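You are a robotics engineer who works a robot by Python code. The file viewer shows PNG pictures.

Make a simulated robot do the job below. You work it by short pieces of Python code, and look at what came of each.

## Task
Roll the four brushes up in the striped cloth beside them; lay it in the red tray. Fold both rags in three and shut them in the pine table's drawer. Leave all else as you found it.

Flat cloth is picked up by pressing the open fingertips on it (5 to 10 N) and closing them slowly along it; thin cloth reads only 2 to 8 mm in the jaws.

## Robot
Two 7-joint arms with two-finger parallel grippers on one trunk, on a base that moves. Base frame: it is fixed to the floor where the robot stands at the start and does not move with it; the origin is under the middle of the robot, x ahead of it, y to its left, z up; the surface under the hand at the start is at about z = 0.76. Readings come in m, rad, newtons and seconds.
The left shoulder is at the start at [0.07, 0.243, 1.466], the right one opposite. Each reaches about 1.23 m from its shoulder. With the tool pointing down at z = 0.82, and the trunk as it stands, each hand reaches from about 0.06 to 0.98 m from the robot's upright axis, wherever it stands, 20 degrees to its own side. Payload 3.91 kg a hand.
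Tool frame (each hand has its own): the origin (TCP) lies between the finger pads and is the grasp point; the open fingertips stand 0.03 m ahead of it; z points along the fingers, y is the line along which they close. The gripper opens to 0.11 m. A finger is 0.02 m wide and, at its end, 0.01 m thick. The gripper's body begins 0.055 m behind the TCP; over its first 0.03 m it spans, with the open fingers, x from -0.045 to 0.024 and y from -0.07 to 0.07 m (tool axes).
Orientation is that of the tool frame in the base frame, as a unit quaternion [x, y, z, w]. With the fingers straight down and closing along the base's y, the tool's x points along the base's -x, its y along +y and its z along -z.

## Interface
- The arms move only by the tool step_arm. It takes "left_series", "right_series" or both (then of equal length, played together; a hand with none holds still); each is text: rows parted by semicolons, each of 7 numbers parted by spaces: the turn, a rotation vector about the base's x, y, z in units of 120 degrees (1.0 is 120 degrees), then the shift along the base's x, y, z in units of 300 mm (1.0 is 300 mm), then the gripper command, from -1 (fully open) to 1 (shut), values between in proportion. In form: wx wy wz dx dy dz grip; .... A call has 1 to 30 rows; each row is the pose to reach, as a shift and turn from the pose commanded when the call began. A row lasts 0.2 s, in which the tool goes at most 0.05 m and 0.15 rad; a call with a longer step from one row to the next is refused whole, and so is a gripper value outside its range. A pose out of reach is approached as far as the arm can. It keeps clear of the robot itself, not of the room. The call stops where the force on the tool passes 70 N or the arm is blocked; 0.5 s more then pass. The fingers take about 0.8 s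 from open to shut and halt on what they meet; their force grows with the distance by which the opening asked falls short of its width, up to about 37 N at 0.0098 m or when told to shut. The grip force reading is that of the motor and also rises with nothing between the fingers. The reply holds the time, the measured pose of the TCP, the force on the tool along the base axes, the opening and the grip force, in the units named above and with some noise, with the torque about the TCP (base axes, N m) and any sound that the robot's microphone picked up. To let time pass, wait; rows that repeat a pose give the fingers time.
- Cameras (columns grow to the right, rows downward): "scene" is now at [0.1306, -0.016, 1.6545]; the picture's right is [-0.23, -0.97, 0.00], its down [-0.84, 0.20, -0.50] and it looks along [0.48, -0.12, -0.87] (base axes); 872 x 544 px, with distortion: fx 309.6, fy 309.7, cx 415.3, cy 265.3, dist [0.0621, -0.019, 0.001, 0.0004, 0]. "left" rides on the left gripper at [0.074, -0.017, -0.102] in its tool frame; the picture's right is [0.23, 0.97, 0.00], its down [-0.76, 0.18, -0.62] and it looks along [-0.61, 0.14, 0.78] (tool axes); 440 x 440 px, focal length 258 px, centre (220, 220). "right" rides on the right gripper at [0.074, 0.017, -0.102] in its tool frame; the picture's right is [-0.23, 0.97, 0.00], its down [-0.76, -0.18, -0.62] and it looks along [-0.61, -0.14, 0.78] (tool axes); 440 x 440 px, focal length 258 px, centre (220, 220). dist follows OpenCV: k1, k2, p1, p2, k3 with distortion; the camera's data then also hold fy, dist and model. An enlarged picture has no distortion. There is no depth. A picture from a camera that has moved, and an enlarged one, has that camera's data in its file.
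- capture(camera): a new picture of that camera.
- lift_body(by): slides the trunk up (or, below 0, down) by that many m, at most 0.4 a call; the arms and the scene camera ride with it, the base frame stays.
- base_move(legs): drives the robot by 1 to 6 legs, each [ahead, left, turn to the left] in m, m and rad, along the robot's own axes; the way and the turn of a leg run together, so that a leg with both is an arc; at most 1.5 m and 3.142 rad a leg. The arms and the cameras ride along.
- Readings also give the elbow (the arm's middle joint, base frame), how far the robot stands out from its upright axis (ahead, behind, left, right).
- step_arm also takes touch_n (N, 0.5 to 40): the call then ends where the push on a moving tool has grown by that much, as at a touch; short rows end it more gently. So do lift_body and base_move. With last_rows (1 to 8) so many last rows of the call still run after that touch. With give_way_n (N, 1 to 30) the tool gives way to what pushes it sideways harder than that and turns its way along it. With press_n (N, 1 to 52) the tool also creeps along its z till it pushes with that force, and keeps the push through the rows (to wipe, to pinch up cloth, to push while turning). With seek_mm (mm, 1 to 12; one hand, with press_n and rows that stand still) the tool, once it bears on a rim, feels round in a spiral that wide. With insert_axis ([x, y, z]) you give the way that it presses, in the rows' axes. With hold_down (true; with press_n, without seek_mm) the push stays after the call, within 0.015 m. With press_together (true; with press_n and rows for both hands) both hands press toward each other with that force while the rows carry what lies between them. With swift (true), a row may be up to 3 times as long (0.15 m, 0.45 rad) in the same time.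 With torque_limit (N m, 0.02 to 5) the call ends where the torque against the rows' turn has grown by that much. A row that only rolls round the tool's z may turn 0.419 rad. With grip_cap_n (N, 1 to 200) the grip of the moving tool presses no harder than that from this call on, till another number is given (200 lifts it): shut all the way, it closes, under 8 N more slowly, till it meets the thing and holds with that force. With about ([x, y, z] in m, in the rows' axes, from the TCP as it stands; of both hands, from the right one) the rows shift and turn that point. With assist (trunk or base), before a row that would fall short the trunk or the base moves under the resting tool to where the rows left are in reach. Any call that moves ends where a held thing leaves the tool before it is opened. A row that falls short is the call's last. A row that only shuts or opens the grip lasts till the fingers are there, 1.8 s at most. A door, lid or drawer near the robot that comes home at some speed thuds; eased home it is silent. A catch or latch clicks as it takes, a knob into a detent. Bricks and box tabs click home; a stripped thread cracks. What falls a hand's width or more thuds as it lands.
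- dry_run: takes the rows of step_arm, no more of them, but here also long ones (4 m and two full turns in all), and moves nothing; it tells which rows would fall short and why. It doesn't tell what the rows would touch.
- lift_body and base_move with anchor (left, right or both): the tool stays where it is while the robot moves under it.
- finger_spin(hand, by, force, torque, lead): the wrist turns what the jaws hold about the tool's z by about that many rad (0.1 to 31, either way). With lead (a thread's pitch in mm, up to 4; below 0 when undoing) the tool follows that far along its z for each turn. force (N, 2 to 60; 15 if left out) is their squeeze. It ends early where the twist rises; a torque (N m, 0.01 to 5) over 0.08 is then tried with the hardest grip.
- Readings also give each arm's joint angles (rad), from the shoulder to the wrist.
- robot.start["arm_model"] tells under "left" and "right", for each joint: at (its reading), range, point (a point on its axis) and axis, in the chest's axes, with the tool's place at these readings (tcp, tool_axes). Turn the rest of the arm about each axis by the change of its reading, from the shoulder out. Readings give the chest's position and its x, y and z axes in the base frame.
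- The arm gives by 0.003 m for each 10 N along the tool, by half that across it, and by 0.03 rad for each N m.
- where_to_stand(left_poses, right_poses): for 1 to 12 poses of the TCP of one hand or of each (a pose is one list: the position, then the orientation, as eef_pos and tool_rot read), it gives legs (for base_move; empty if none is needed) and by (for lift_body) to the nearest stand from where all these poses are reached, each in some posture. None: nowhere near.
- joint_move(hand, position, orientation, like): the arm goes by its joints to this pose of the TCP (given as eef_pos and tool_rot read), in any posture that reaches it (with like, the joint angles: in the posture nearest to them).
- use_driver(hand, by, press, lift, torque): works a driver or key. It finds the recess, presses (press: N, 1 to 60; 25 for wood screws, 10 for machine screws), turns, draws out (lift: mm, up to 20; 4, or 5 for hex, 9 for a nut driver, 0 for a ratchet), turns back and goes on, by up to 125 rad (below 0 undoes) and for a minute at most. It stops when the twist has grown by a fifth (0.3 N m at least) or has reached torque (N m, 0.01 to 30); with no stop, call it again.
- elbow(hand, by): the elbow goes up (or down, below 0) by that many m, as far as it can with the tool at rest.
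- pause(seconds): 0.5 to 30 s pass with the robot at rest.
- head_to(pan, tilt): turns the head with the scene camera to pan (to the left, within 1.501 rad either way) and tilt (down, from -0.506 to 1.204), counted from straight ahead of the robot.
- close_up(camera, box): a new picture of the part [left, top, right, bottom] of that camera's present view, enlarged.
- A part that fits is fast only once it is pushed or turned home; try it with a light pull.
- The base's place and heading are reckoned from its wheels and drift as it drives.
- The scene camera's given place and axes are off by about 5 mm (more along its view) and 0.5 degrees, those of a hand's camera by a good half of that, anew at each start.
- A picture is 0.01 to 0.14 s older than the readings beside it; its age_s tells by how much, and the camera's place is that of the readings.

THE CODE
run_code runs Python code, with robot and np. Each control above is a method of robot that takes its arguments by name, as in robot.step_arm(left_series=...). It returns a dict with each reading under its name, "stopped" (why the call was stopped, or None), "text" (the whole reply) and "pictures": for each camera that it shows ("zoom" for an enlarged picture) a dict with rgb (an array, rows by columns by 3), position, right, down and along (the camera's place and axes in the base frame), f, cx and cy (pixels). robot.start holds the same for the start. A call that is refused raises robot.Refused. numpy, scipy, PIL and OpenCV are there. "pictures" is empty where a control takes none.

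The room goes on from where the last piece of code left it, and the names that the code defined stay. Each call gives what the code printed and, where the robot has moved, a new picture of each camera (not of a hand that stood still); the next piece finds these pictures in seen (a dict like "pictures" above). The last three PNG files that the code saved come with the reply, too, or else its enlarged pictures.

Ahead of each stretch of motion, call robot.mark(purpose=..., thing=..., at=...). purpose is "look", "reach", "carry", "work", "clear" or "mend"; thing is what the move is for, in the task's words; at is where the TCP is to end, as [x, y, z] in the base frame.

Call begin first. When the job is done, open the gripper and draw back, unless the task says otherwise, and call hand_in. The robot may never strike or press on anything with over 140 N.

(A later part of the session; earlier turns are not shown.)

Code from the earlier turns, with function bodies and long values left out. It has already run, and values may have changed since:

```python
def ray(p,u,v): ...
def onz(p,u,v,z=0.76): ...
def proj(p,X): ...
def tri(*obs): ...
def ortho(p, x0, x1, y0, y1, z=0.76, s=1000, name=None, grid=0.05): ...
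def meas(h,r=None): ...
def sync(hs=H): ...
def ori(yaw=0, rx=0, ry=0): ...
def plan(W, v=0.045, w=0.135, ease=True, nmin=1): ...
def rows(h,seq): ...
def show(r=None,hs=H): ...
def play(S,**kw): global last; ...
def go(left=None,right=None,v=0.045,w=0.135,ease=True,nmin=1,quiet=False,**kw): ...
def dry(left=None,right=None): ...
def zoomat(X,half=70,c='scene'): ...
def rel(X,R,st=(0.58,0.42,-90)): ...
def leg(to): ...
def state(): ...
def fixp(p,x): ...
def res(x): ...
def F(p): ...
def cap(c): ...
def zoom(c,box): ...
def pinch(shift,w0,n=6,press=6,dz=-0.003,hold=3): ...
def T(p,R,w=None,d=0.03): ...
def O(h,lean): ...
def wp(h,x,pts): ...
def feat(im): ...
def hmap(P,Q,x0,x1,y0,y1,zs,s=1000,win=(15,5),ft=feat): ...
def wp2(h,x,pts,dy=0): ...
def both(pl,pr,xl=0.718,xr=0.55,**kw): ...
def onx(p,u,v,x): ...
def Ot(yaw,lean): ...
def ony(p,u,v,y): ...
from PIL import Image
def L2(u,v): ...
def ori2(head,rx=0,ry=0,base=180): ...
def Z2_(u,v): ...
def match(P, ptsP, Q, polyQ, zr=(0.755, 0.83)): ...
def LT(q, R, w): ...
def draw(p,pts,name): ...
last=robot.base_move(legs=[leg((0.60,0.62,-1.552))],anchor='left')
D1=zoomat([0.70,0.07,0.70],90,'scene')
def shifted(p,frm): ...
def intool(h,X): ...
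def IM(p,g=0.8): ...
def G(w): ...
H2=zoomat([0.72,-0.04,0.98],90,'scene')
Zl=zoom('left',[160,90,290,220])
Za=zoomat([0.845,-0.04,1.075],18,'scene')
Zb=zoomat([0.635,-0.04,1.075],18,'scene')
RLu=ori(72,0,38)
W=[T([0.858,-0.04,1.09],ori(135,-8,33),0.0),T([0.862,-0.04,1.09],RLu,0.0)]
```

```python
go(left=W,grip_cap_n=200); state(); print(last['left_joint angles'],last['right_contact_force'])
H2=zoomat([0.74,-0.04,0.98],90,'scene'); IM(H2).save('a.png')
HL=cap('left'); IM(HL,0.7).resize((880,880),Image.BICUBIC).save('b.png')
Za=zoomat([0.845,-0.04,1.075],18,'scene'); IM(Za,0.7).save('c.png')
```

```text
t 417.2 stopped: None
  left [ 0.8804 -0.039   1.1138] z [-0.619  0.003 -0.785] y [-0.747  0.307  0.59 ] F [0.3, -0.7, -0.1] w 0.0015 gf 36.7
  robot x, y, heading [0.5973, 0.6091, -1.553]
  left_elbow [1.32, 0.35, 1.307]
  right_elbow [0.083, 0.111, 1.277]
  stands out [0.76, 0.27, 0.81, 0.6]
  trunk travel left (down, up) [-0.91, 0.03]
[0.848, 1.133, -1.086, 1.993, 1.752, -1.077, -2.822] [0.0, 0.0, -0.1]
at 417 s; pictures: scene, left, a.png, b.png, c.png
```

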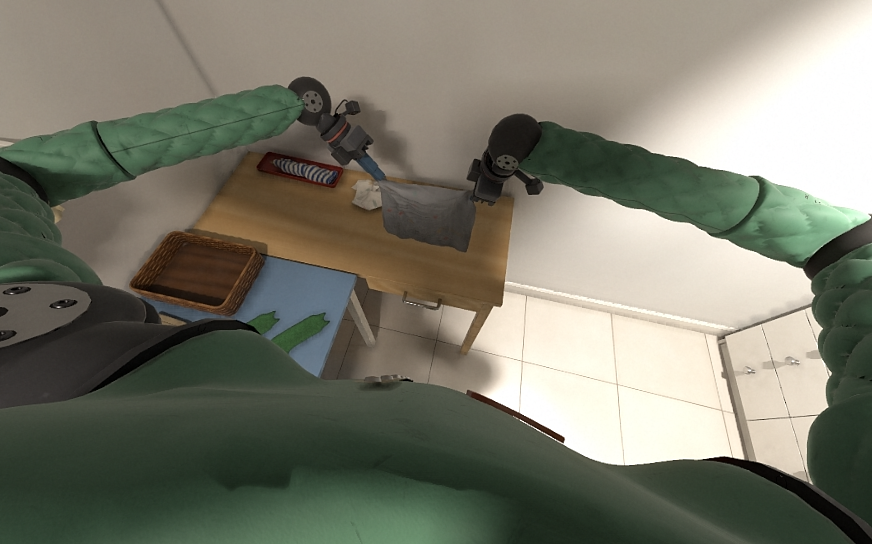

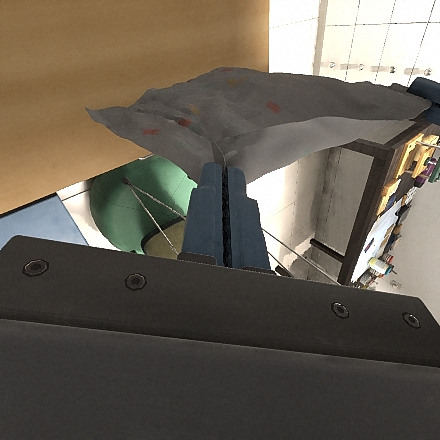

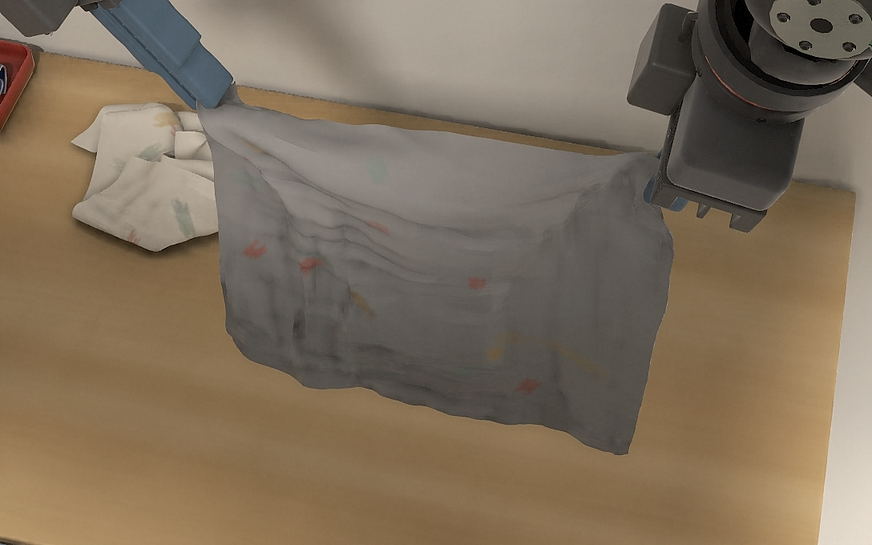

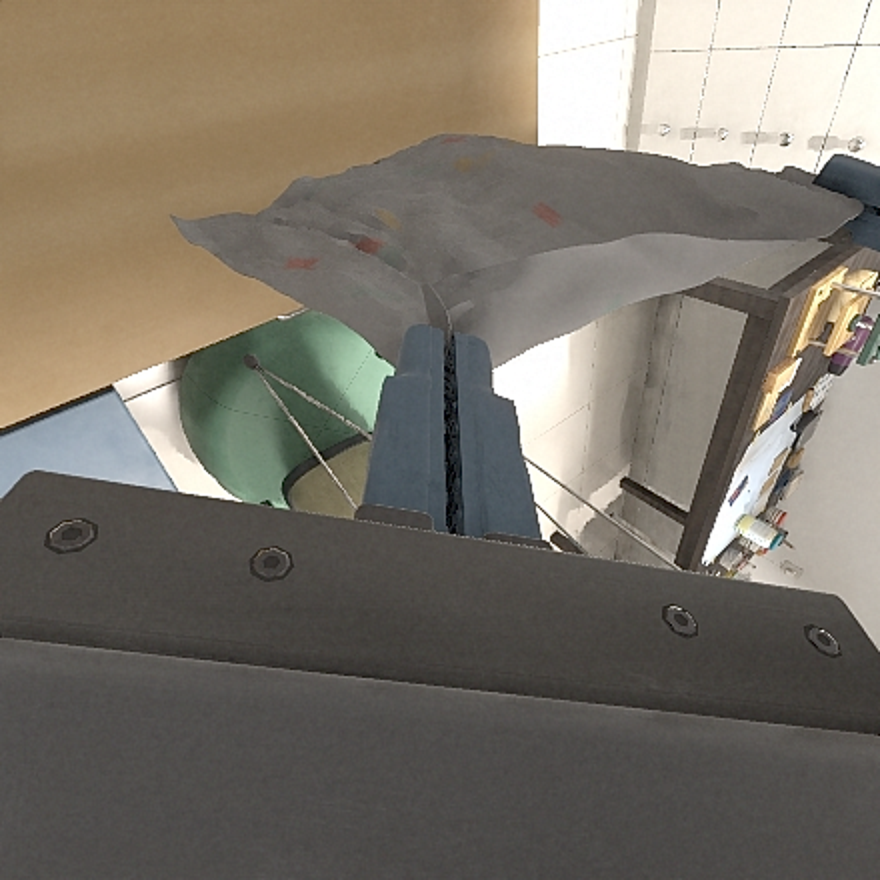

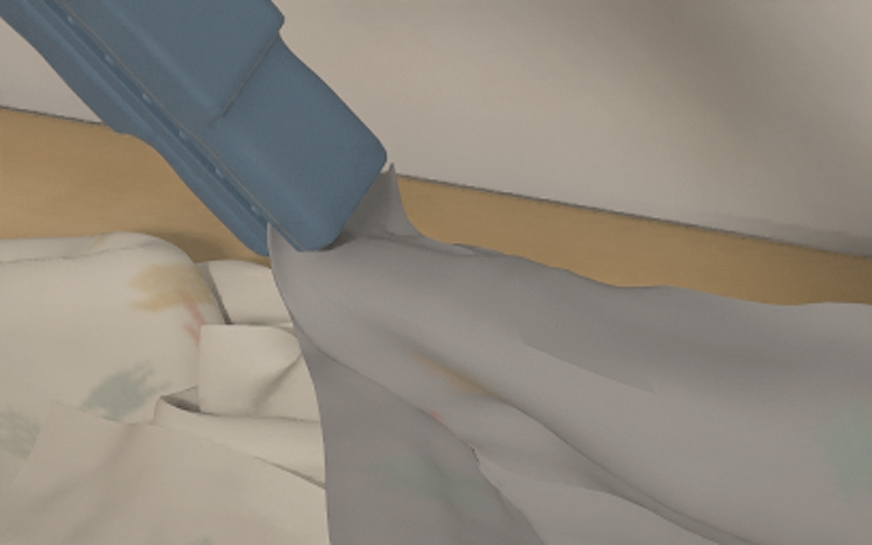

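```python
D2=zoomat([0.70,0.07,0.72],90,'scene'); IM(D2,0.9).save('a.png')
ortho(D2,0.40,1.0,-0.15,0.20,z=0.76,s=1500,name='b.png')
print(onz(D1,797,312),onz(D1,95,178),onz(D1,400,236))
print('hand cams', onz(seen['left'],0,215),onz(seen['left'],57,193))
```

```text
[0.4664 0.0599 0.76  ] [0.9367 0.087  0.76  ] [0.7268 0.0748 0.76  ]
hand cams [1.0187 0.0847 0.76  ] [0.9411 0.0833 0.76  ]
at 417 s; pictures: a.png, b.png
```

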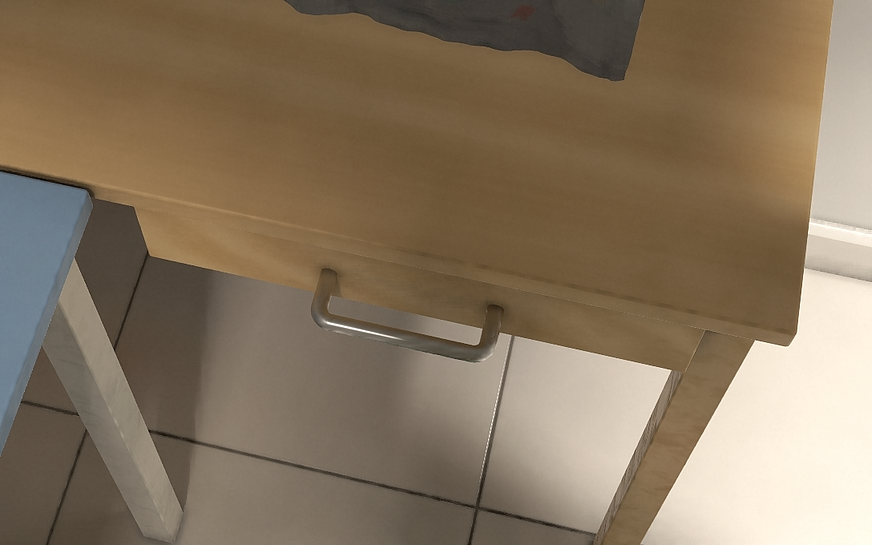

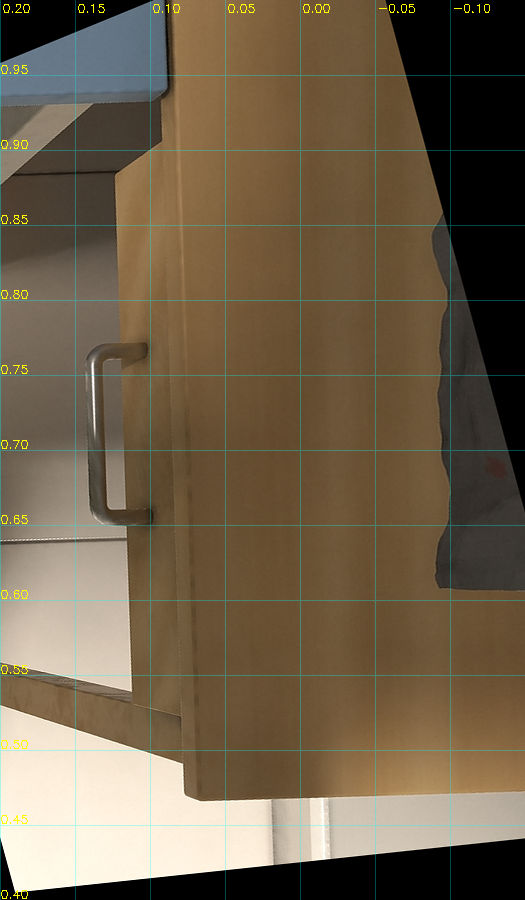

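```python
XL,XR=0.833,0.588
def pair(y,z,RLx,RRx,w=0.0,xl=None,xr=None,dl=0.0,dr=0.0):
    xl=xl or XL; xr=xr or XR
    return T([xl,y+0.035*(xl-0.71)+dl,z],RLx,w),T([xr,y+0.035*(xr-0.71)+dr,z],RRx,w)
def run2(P,**kw):
    return go(left=[a for a,b in P],right=[b for a,b in P],**kw)
def dry2(P): dry(left=[a for a,b in P],right=[b for a,b in P])
P=[pair(-0.125,1.04,ori(72,0,38),ori(0,-10,-12))]
robot.mark(purpose='work',thing='grey rag: lay it out flat',at=[0.71,0.10,0.88])
run2(P,v=0.03)
if max(abs(last['left_contact_force'][0]),abs(last['right_contact_force'][0]))<4:
    P=[pair(-0.095,1.0,ori(72,0,38),ori(0,-12,-12)),pair(-0.02,0.955,ori(72,-5,38),ori(0,-15,-12)),pair(0.05,0.905,ori(72,-5,38),ori(0,-15,-12)),pair(0.10,0.865,ori(72,0,38),ori(0,-10,-12))]
    dry2(P); run2(P,v=0.025); state()
H2=zoomat([0.71,0.0,0.78],90,'scene'); IM(H2).save('a.png')
```

```text
t 418.7 stopped: None
  left [ 0.8514 -0.1194  1.0636] z [-0.619  0.002 -0.786] y [-0.748  0.305  0.59 ] F [0.7, -1.0, 0.1] w 0.0015 gf 37.2
  right [ 0.5812 -0.1236  1.0684] z [ 0.208 -0.176 -0.962] y [ 0.037  0.984 -0.172] F [0.2, 0.0, -0.4] w 0.0018 gf 37.1
8 rows: every row is in reach
t 421.5 stopped: None
  left [0.8515 0.1058 0.8888] z [-0.617 -0.001 -0.787] y [-0.749  0.305  0.588] F [0.4, -0.9, 0.1] w 0.0015 gf 36.5
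  right [0.5811 0.1021 0.8938] z [ 0.204 -0.176 -0.963] y [ 0.036  0.984 -0.172] F [0.1, -0.1, 0.0] w 0.0018 gf 36.7
  robot x, y, heading [0.5973, 0.6091, -1.553]
  left_elbow [1.316, 0.409, 1.244]
  right_elbow [0.051, 0.207, 1.166]
  stands out [0.61, 0.27, 0.81, 0.63]
  trunk travel left (down, up) [-0.91, 0.03]
at 422 s; pictures: scene, right, left, a.png
```

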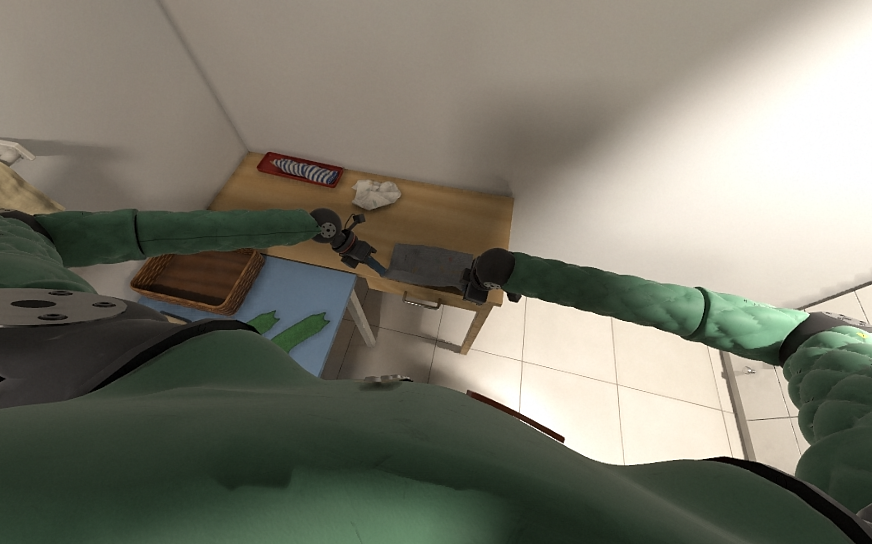

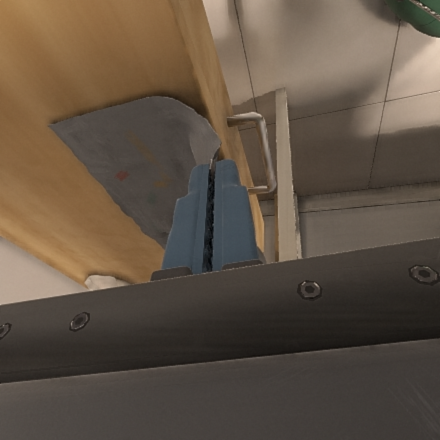

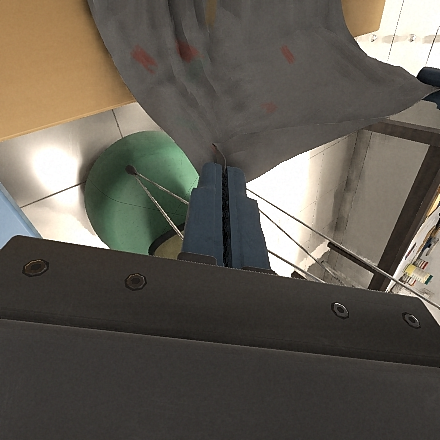

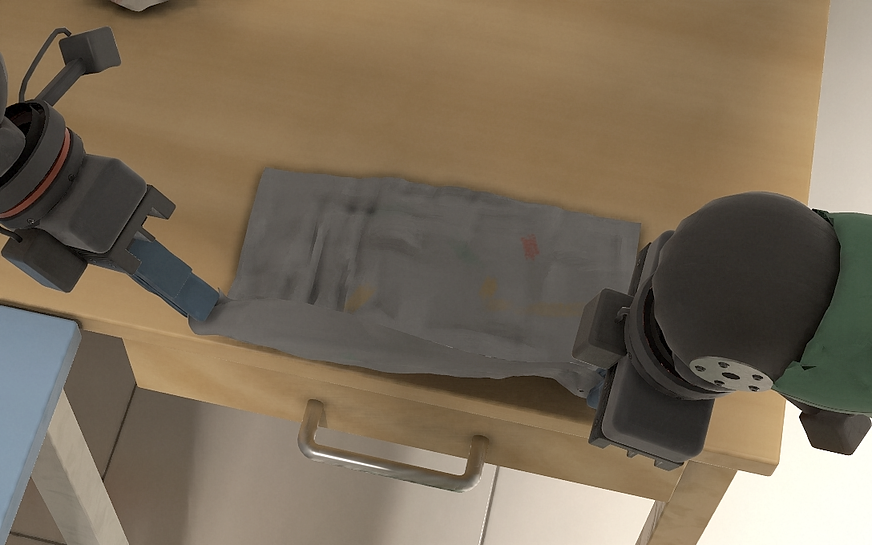

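```python
PR=cap('right'); PL=cap('left')
print('far corners',onz(H2,267,168,0.763),onz(H2,641,223,0.762),onz(H2,450,187,0.763),'right cam',onz(PR,49,124,0.762))
Zr=zoom('right',[40,60,260,280]); IM(Zr,0.7).resize((880,880),Image.BICUBIC).save('a.png')
edge=[(49,124),(75,117),(100,110),(125,102),(150,96),(172,97),(190,106),(207,118),(217,134),(220,146),(212,162)]
pts=np.array([onx(PR,u,v,0.573) for u,v in edge]); print(pts.round(3)); print(np.linalg.norm(np.diff(pts,axis=0),axis=1).sum())
ortho(H2,0.50,0.92,-0.15,0.17,z=0.762,s=2000,name='b.png')
```

```text
far corners [ 0.851  -0.0631  0.763 ] [ 0.5835 -0.0884  0.762 ] [ 0.7203 -0.0818  0.763 ] right cam [ 0.5798 -0.0937  0.762 ]
[[ 0.573 -0.076  0.778]
 [ 0.573 -0.048  0.775]
 [ 0.573 -0.022  0.772]
 [ 0.573  0.002  0.767]
 [ 0.573  0.026  0.767]
 [ 0.573  0.05   0.777]
 [ 0.573  0.07   0.798]
 [ 0.573  0.086  0.819]
 [ 0.573  0.096  0.84 ]
 [ 0.573  0.099  0.853]
 [ 0.573  0.096  0.866]]
0.2342088831320765
at 422 s; pictures: a.png, b.png
```

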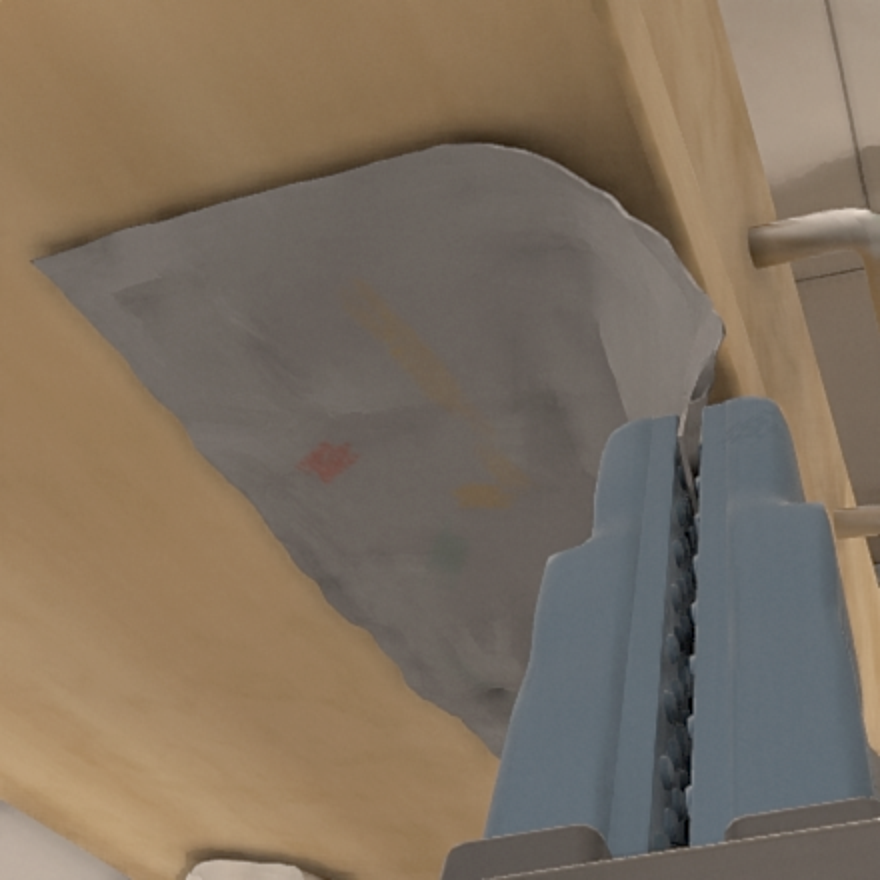

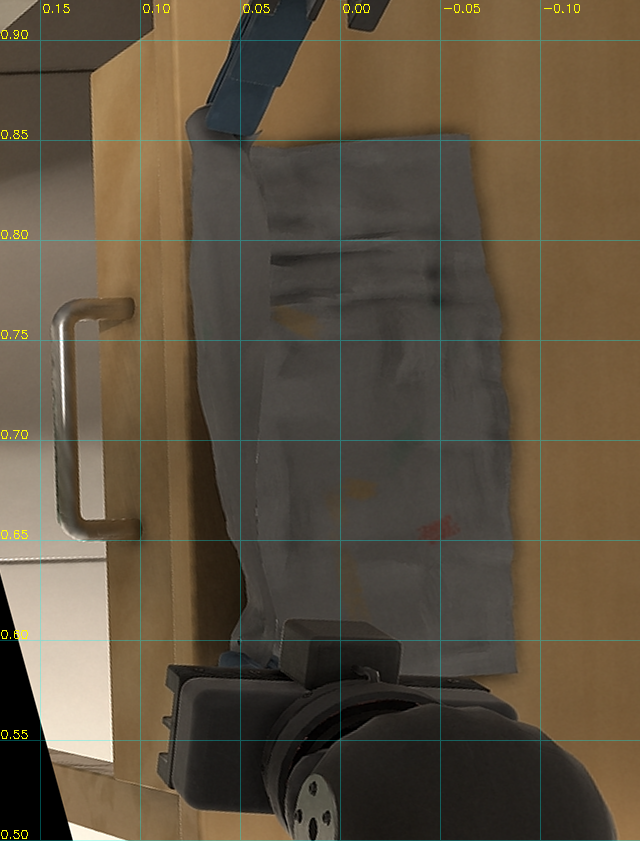

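```python
XL,XR=0.842,0.594
P=[pair(0.118,0.845,ori(76,0,39),ori(0,0,-12),dl=0.012,dr=-0.006),pair(0.078,0.826,ori(82,0,40),ori(0,16,-12),dl=0.010,dr=-0.008),pair(0.040,0.779,ori(88,0,42),ori(0,32,-10),dl=0.009,dr=-0.011)]
dry2(P)
robot.mark(purpose='work',thing='grey rag: first fold',at=[0.71,0.04,0.805])
run2(P,v=0.02,w=0.11); state()
H2=zoomat([0.71,0.0,0.78],90,'scene'); IM(H2).save('a.png')
ortho(H2,0.50,0.92,-0.15,0.17,z=0.765,s=2000,name='b.png')
```

```text
7 rows: every row is in reach
t 424.3 stopped: None
  left [0.8612 0.0551 0.8017] z [-0.67  -0.002 -0.742] y [-0.742  0.034  0.67 ] F [0.0, -0.8, 0.1] w 0.0015 gf 37.1
  right [0.5886 0.0103 0.8043] z [ 0.146  0.53  -0.835] y [-0.09   0.848  0.523] F [0.3, 0.0, 0.7] w 0.0018 gf 36.9
  robot x, y, heading [0.5973, 0.6091, -1.553]
  left_elbow [1.28, 0.389, 1.19]
  right_elbow [0.153, 0.148, 1.151]
  stands out [0.78, 0.27, 0.77, 0.53]
  trunk travel left (down, up) [-0.91, 0.03]
at 424 s; pictures: scene, right, left, a.png, b.png
```

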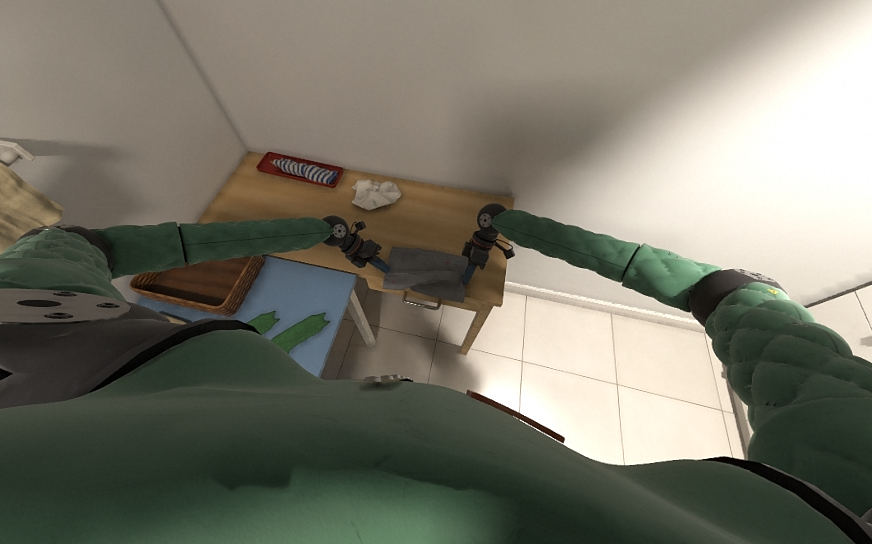

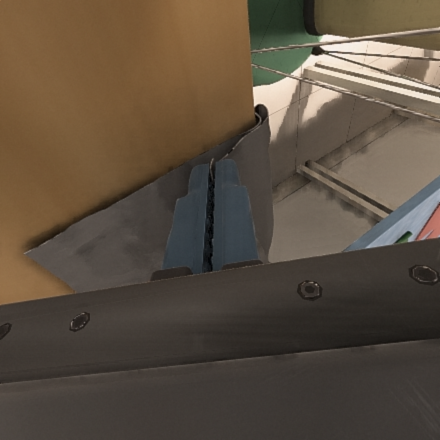

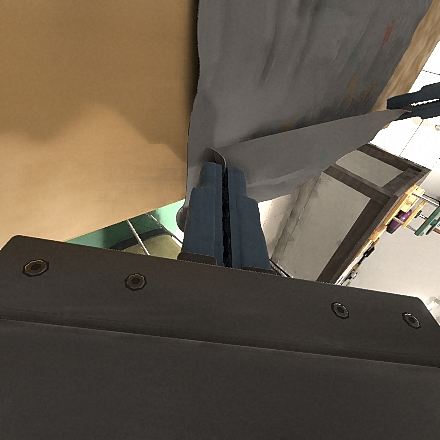

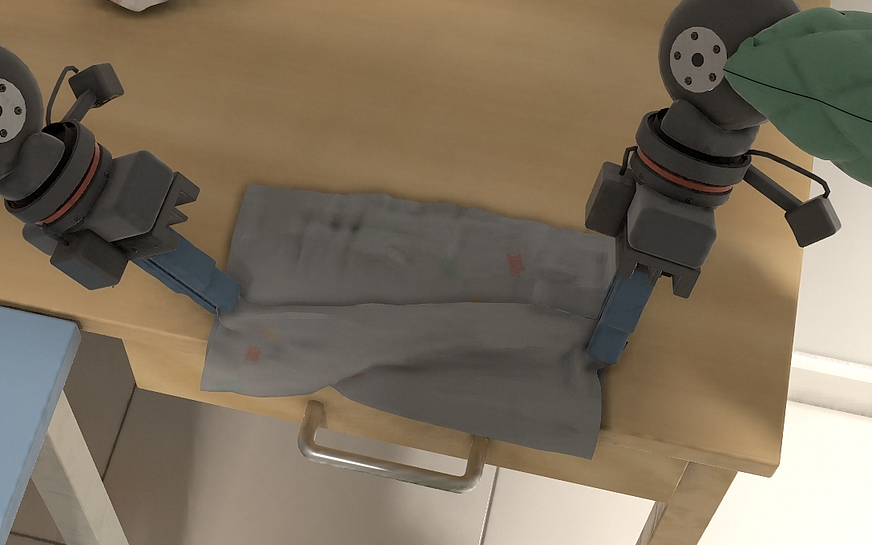

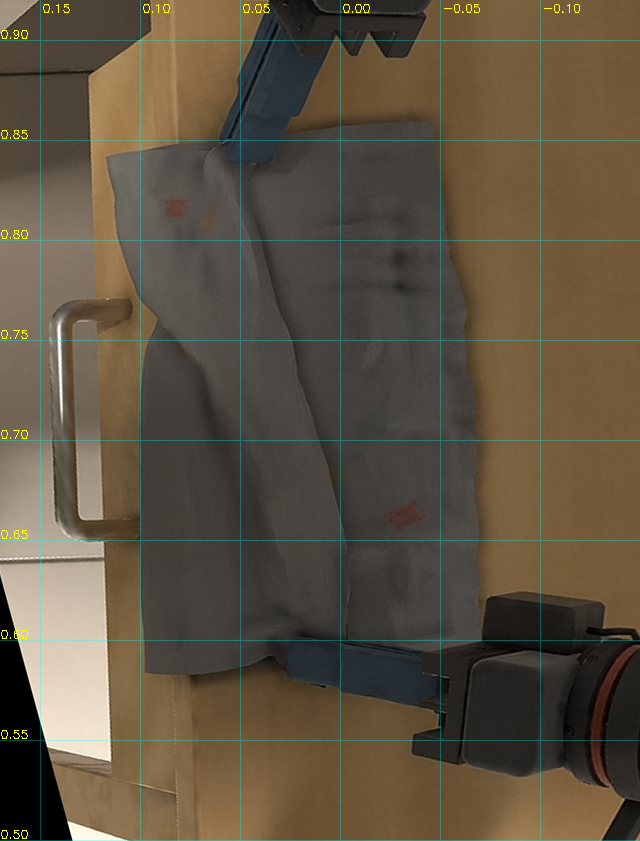

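```python
RLf=ori(88,0,42); RRf=ori(0,32,-10)
ql=np.array([0.843,0.066,0.7745]); qr=np.array([0.593,0.037,0.7745])
go(left=[T(ql,RLf,0.0)],right=[T(qr,RRf,0.0)],v=0.008,quiet=True)
robot.mark(purpose='clear',thing='grey rag: let go of the flap',at=[0.71,0.03,0.85])
go(left=[LT(ql,RLf,0.02)],right=[LT(qr,RRf,0.02)],nmin=3,quiet=True)
go(left=[LT(ql+[0.028,0,-0.001],RLf,0.02),LT(ql+[0.05,0.0,0.03],ori(100,0,36),0.025)],
   right=[LT(qr+[0,-0.03,-0.001],RRf,0.02),LT(qr+[-0.02,-0.04,0.035],ori(0,22,-10),0.025)],v=0.015); state()
H2=zoomat([0.71,0.0,0.78],90,'scene'); IM(H2).save('a.png')
ortho(H2,0.50,0.92,-0.15,0.17,z=0.765,s=2000,name='b.png')
```

```text
t 428.6 stopped: None
  left [0.9002 0.0647 0.8363] z [-0.592  0.    -0.806] y [-0.793 -0.175  0.583] F [0.6, -0.7, 0.0] w 0.0235 gf 0.2
  right [ 0.5658 -0.0023  0.8413] z [ 0.164  0.376 -0.912] y [-0.064  0.927  0.371] F [0.3, 0.0, -0.1] w 0.0235 gf 0.1
  robot x, y, heading [0.5973, 0.6091, -1.553]
  left_elbow [1.307, 0.399, 1.2319]
  right_elbow [0.11, 0.153, 1.177]
  stands out [0.76, 0.27, 0.8, 0.58]
  trunk travel left (down, up) [-0.91, 0.03]
at 429 s; pictures: scene, right, left, a.png, b.png
```

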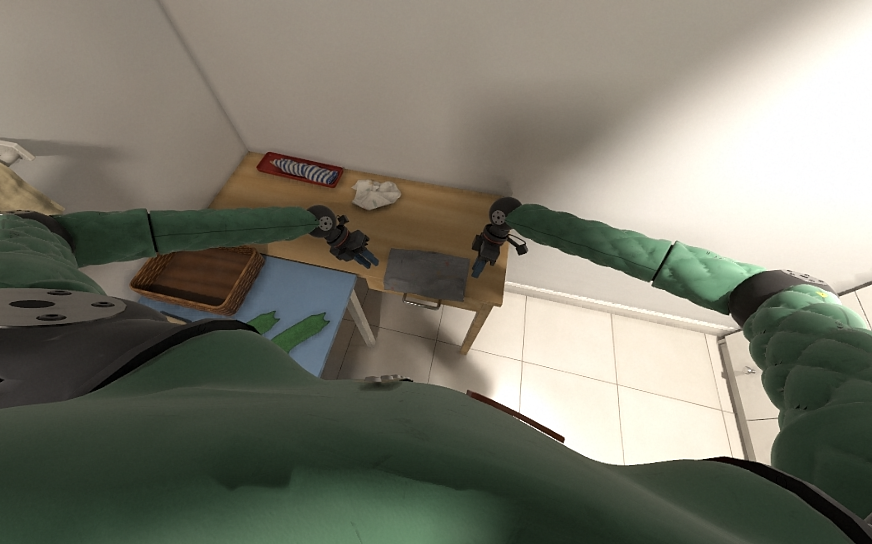

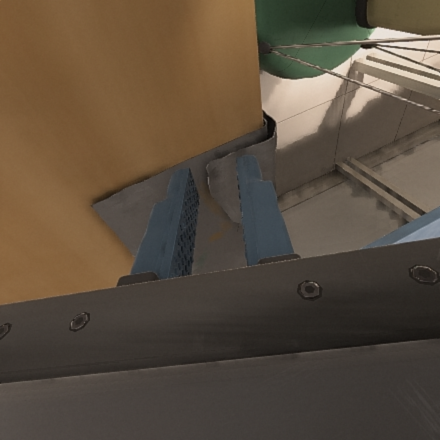

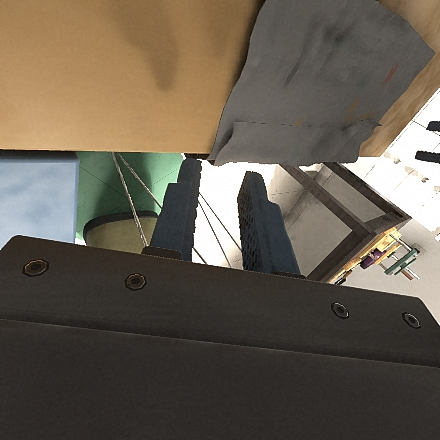

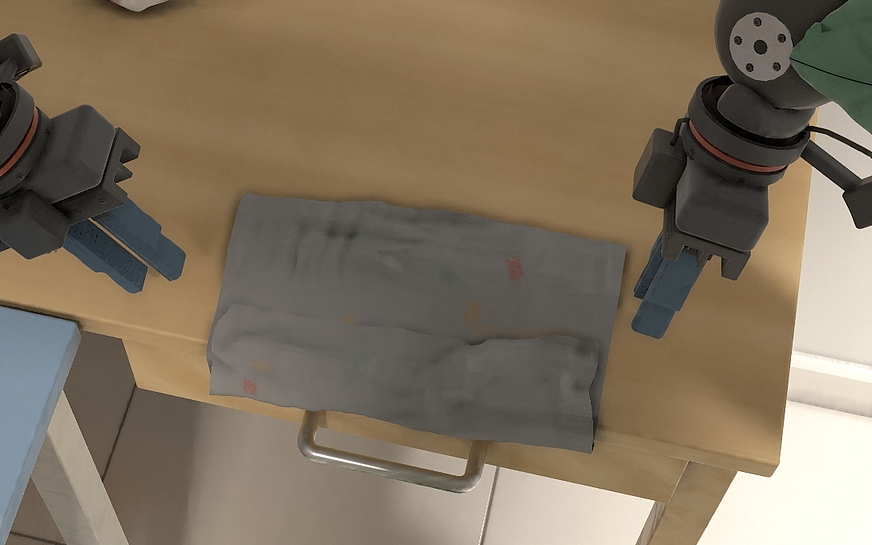

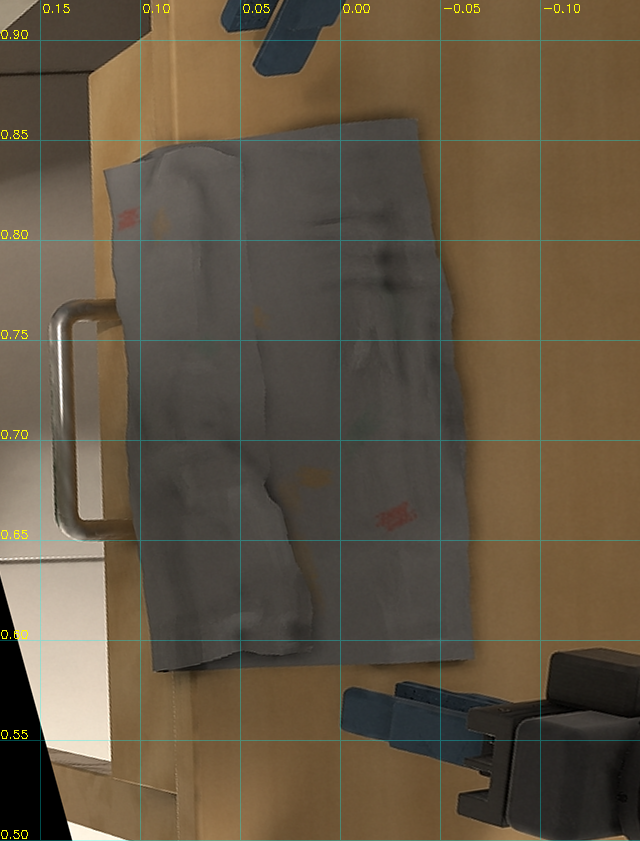

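```python
Zr=zoom('right',[190,85,310,205]); IM(Zr,0.6).resize((880,880),Image.BICUBIC).save('a.png')
Zl=zoom('left',[170,70,290,190]); IM(Zl,0.6).resize((880,880),Image.BICUBIC).save('b.png')
Hz=zoomat([0.72,0.07,0.76],50,'scene'); IM(Hz,0.7).save('c.png')
```

```text
at 429 s; pictures: a.png, b.png, c.png
```

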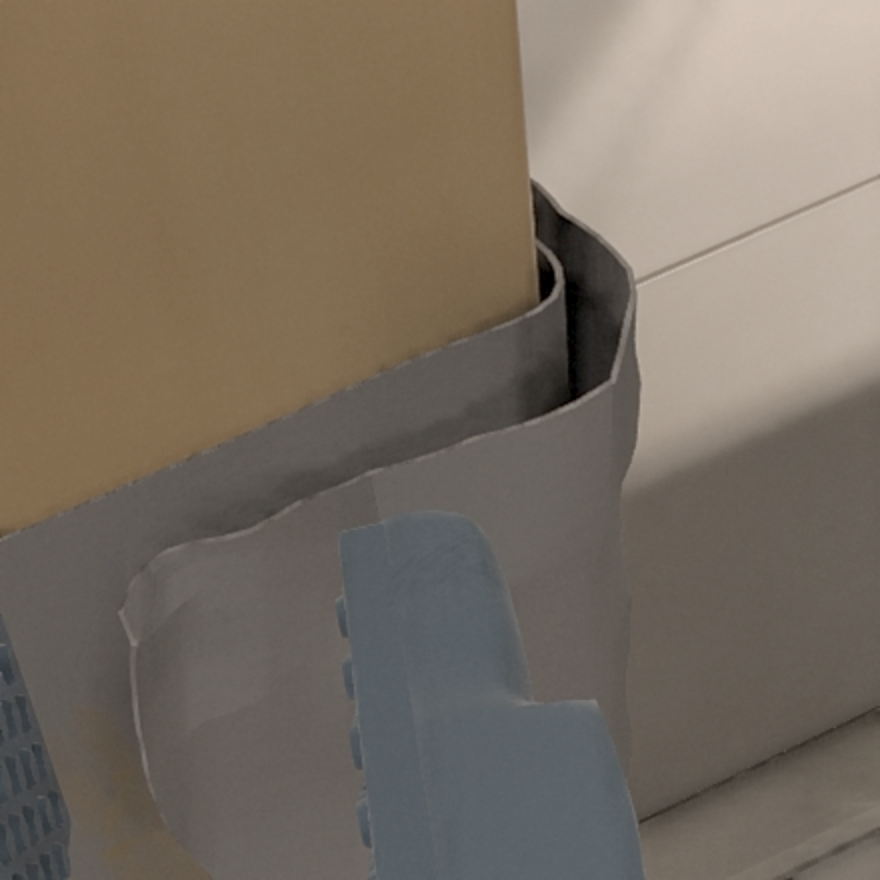

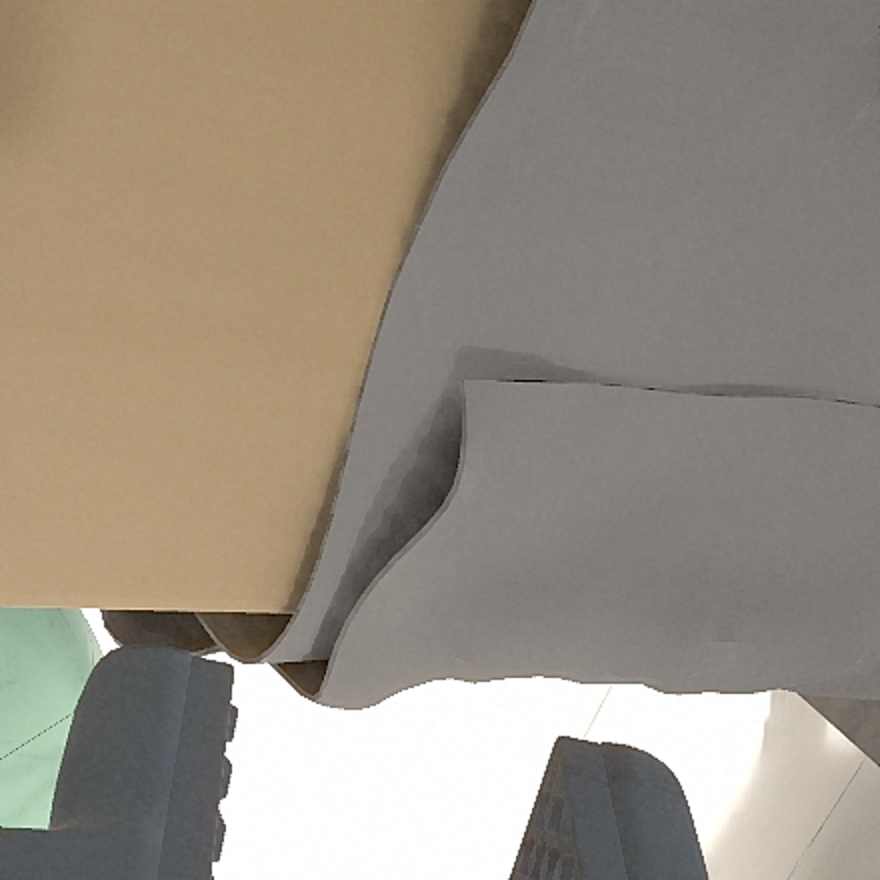

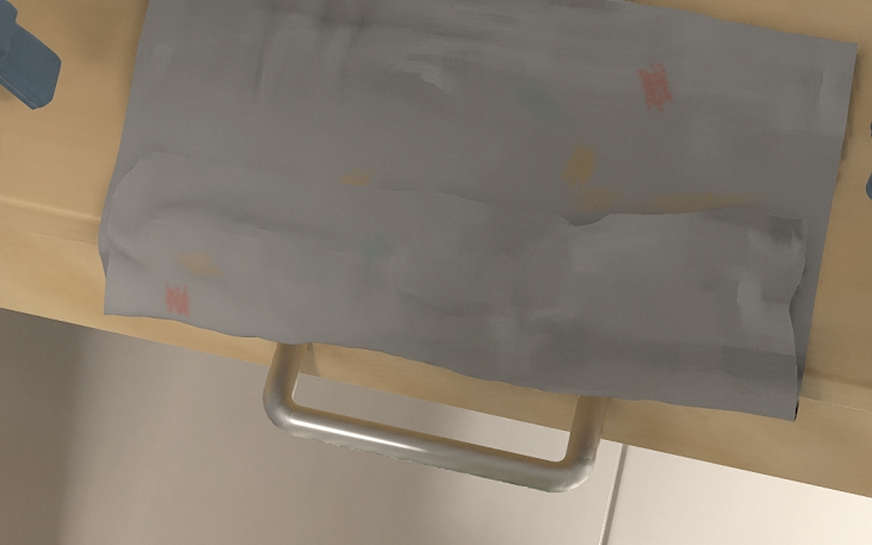

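```python
print('fold ends',ony(Hz,105,314,0.084),ony(Hz,796,420,0.074), 'mid',ony(Hz,440,365,0.08))
RLv=ori2(2,1.0,0); RRv=ori2(2,1.0,0,base=0)
pl_=np.array([0.812,0.017,0.7625]); pr_=np.array([0.628,-0.002,0.7625])
robot.mark(purpose='reach',thing='grey rag: slide it back from the edge',at=[0.72,0.01,0.792])
WL=[T(pl_+[0.025,0.015,0.04],ori(150,0,14),0.06),T(pl_+[0,0,0.010],RLv,0.08)]
WR=[T(pr_+[-0.02,0.0,0.04],ori(1,9,-4),0.06),T(pr_+[0,0,0.010],RRv,0.08)]
dry(left=WL,right=WR)
go(left=WL,right=WR,v=0.03); state()
H2=zoomat([0.71,0.0,0.78],90,'scene'); IM(H2).save('a.png')
```

```text
fold ends [0.8532 0.084  0.6835] [0.5815 0.074  0.7223] mid [0.717  0.08   0.7055]
13 rows: every row is in reach
t 432.4 stopped: None
  left [0.8113 0.0173 0.8031] z [-0.004  0.016 -1.   ] y [ 0.034 -0.999 -0.016] F [0.6, -0.4, 0.1] w 0.0785 gf 0.1
  right [ 0.6267 -0.0018  0.8031] z [ 0.004  0.016 -1.   ] y [-0.034  0.999  0.016] F [0.1, -0.1, 0.0] w 0.0785 gf 0.1
  robot x, y, heading [0.5973, 0.6091, -1.553]
  left_elbow [1.2, 0.305, 1.139]
  right_elbow [0.1691, 0.13, 1.164]
  stands out [0.67, 0.27, 0.69, 0.52]
  trunk travel left (down, up) [-0.91, 0.03]
at 432 s; pictures: scene, right, left, a.png
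```

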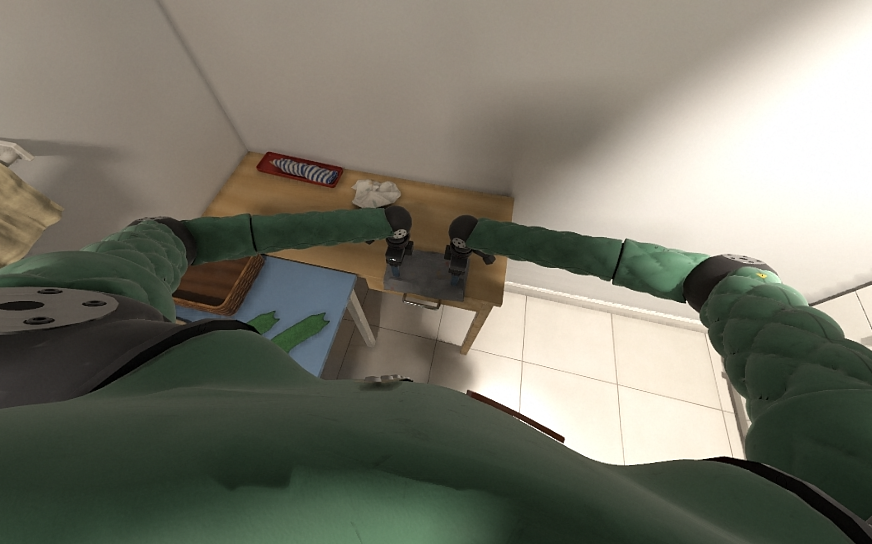

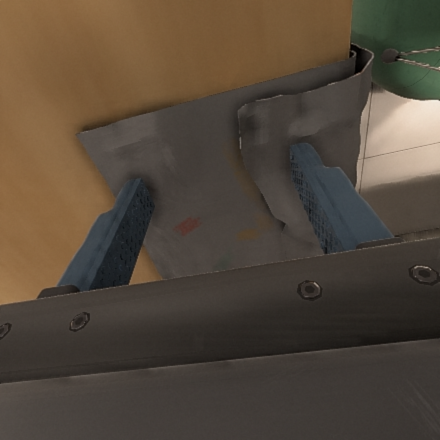

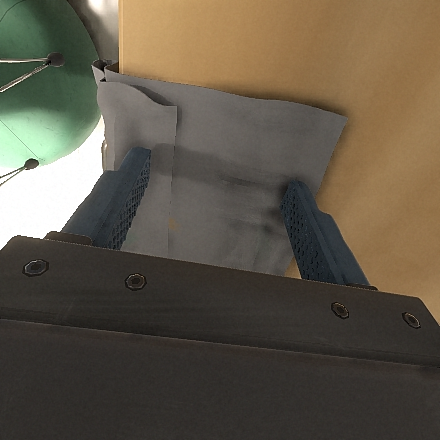

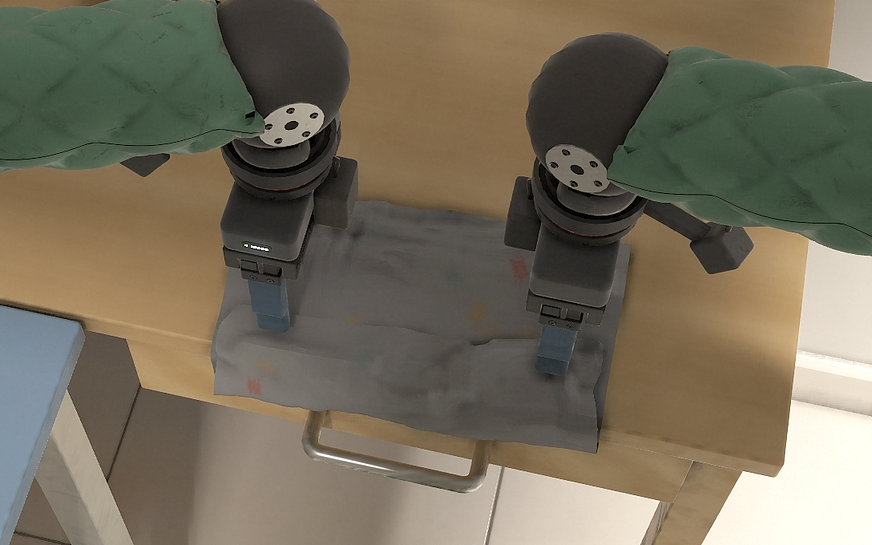

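```python
robot.mark(purpose='work',thing='grey rag: slide it back from the edge',at=[0.72,-0.025,0.792])
go(left=[T(pl_+[0,0,0.0005],RLv,0.08)],right=[T(pr_+[0,0,0.0005],RRv,0.08)],v=0.006)
go(left=[T(pl_+[0.002,-0.042,-0.001],ori2(-3,1,0),0.08)],right=[T(pr_+[-0.002,-0.025,-0.001],ori2(-3,1,0,base=0),0.08)],v=0.007,press_n=3.5); state()
H2=zoomat([0.71,0.0,0.78],90,'scene'); IM(H2).save('a.png')
```

```text
t 433.2 stopped: None
  left [0.8112 0.0175 0.7933] z [-0.004  0.016 -1.   ] y [ 0.034 -0.999 -0.016] F [0.4, -0.5, 0.1] w 0.0785 gf 0.0
  right [ 0.6272 -0.0023  0.7935] z [ 0.002  0.016 -1.   ] y [-0.034  0.999  0.016] F [0.3, 0.0, 0.2] w 0.0785 gf 0.1
t 435.0 stopped: None
  left [ 0.8129 -0.0249  0.792 ] z [ 0.002  0.012 -1.   ] y [-0.05  -0.999 -0.012] F [0.1, 1.0, 3.3] w 0.0785 gf 0.1
  right [ 0.6255 -0.0268  0.7929] z [-0.002  0.016 -1.   ] y [0.048 0.999 0.016] F [0.5, 1.1, 3.4] w 0.0785 gf 0.0
  robot x, y, heading [0.5973, 0.6091, -1.553]
  left_elbow [1.182, 0.282, 1.137]
  right_elbow [0.178, 0.127, 1.162]
  stands out [0.71, 0.27, 0.67, 0.51]
  trunk travel left (down, up) [-0.91, 0.03]
at 435 s; pictures: scene, right, left, a.png
```

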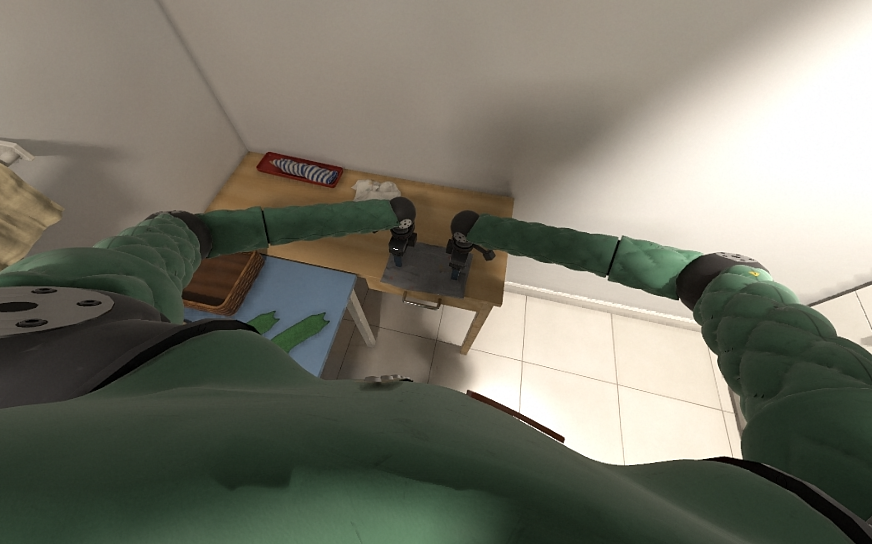

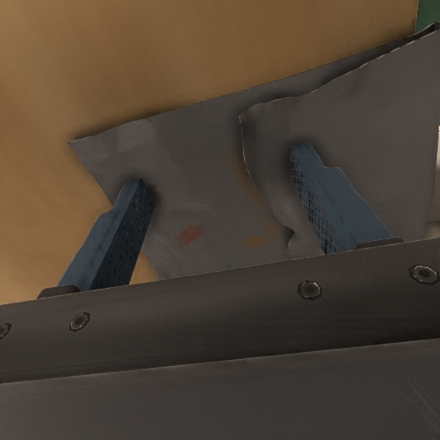

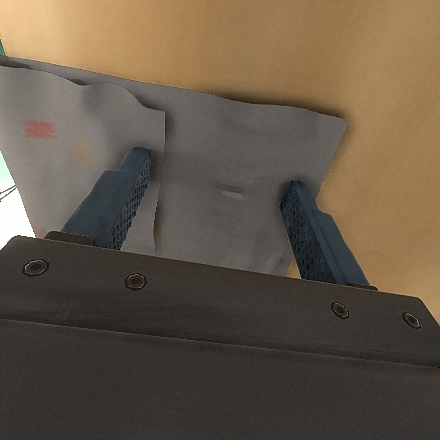

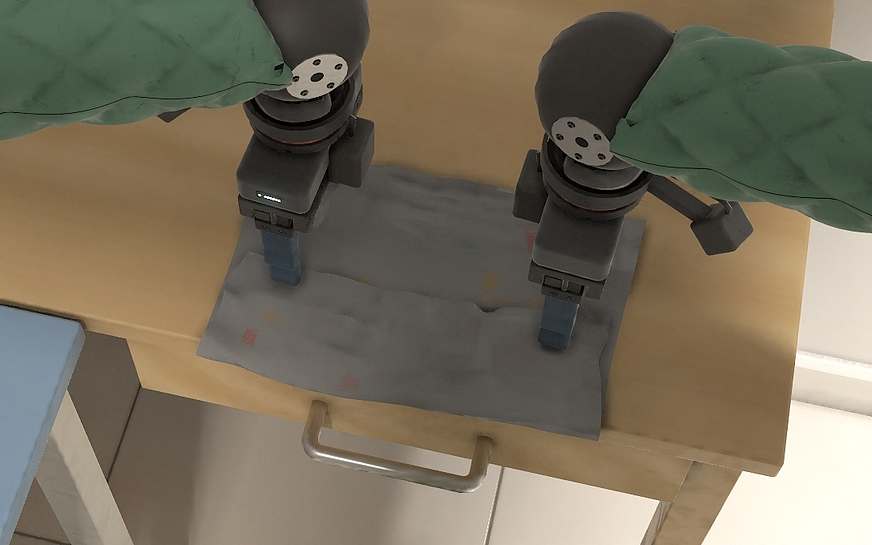

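```python
print('near post base',tri((D2,496,311),(PR,229,121)))
print('near corner',tri((D2,487,354),(PR,261,119)))
print('far corner',tri((D2,320,318),(PR,272,188)))
IM(PR,0.8).crop((200,80,320,220)).resize((720,840),Image.BICUBIC).save('a.png')
ortho(H2,0.50,0.92,-0.15,0.17,z=0.763,s=2000,name='b.png')
for n,(u,v) in dict(bl=(147,253),br=(690,372),tl=(135,207),tr=(706,330)).items(): print(n,ony(D2,u,v,0.066+0.035*((0.9 if n[1]=='l' else 0.52)-0.71)))
```

```text
near post base (array([0.6576, 0.0668, 0.6799]), [0.0005505492916587604, 0.0005505492916588412])
near corner (array([0.6554, 0.1064, 0.6929]), [0.0007402914797993203, 0.0007402914797992525])
far corner (array([0.7742, 0.1076, 0.688 ]), [0.000590684255530693, 0.0005906842555306556])
bl [0.9206 0.0726 0.6395]
br [0.5141 0.0594 0.6396]
tl [0.9189 0.0726 0.7156]
tr [0.517  0.0594 0.7156]
at 435 s; pictures: a.png, b.png
```

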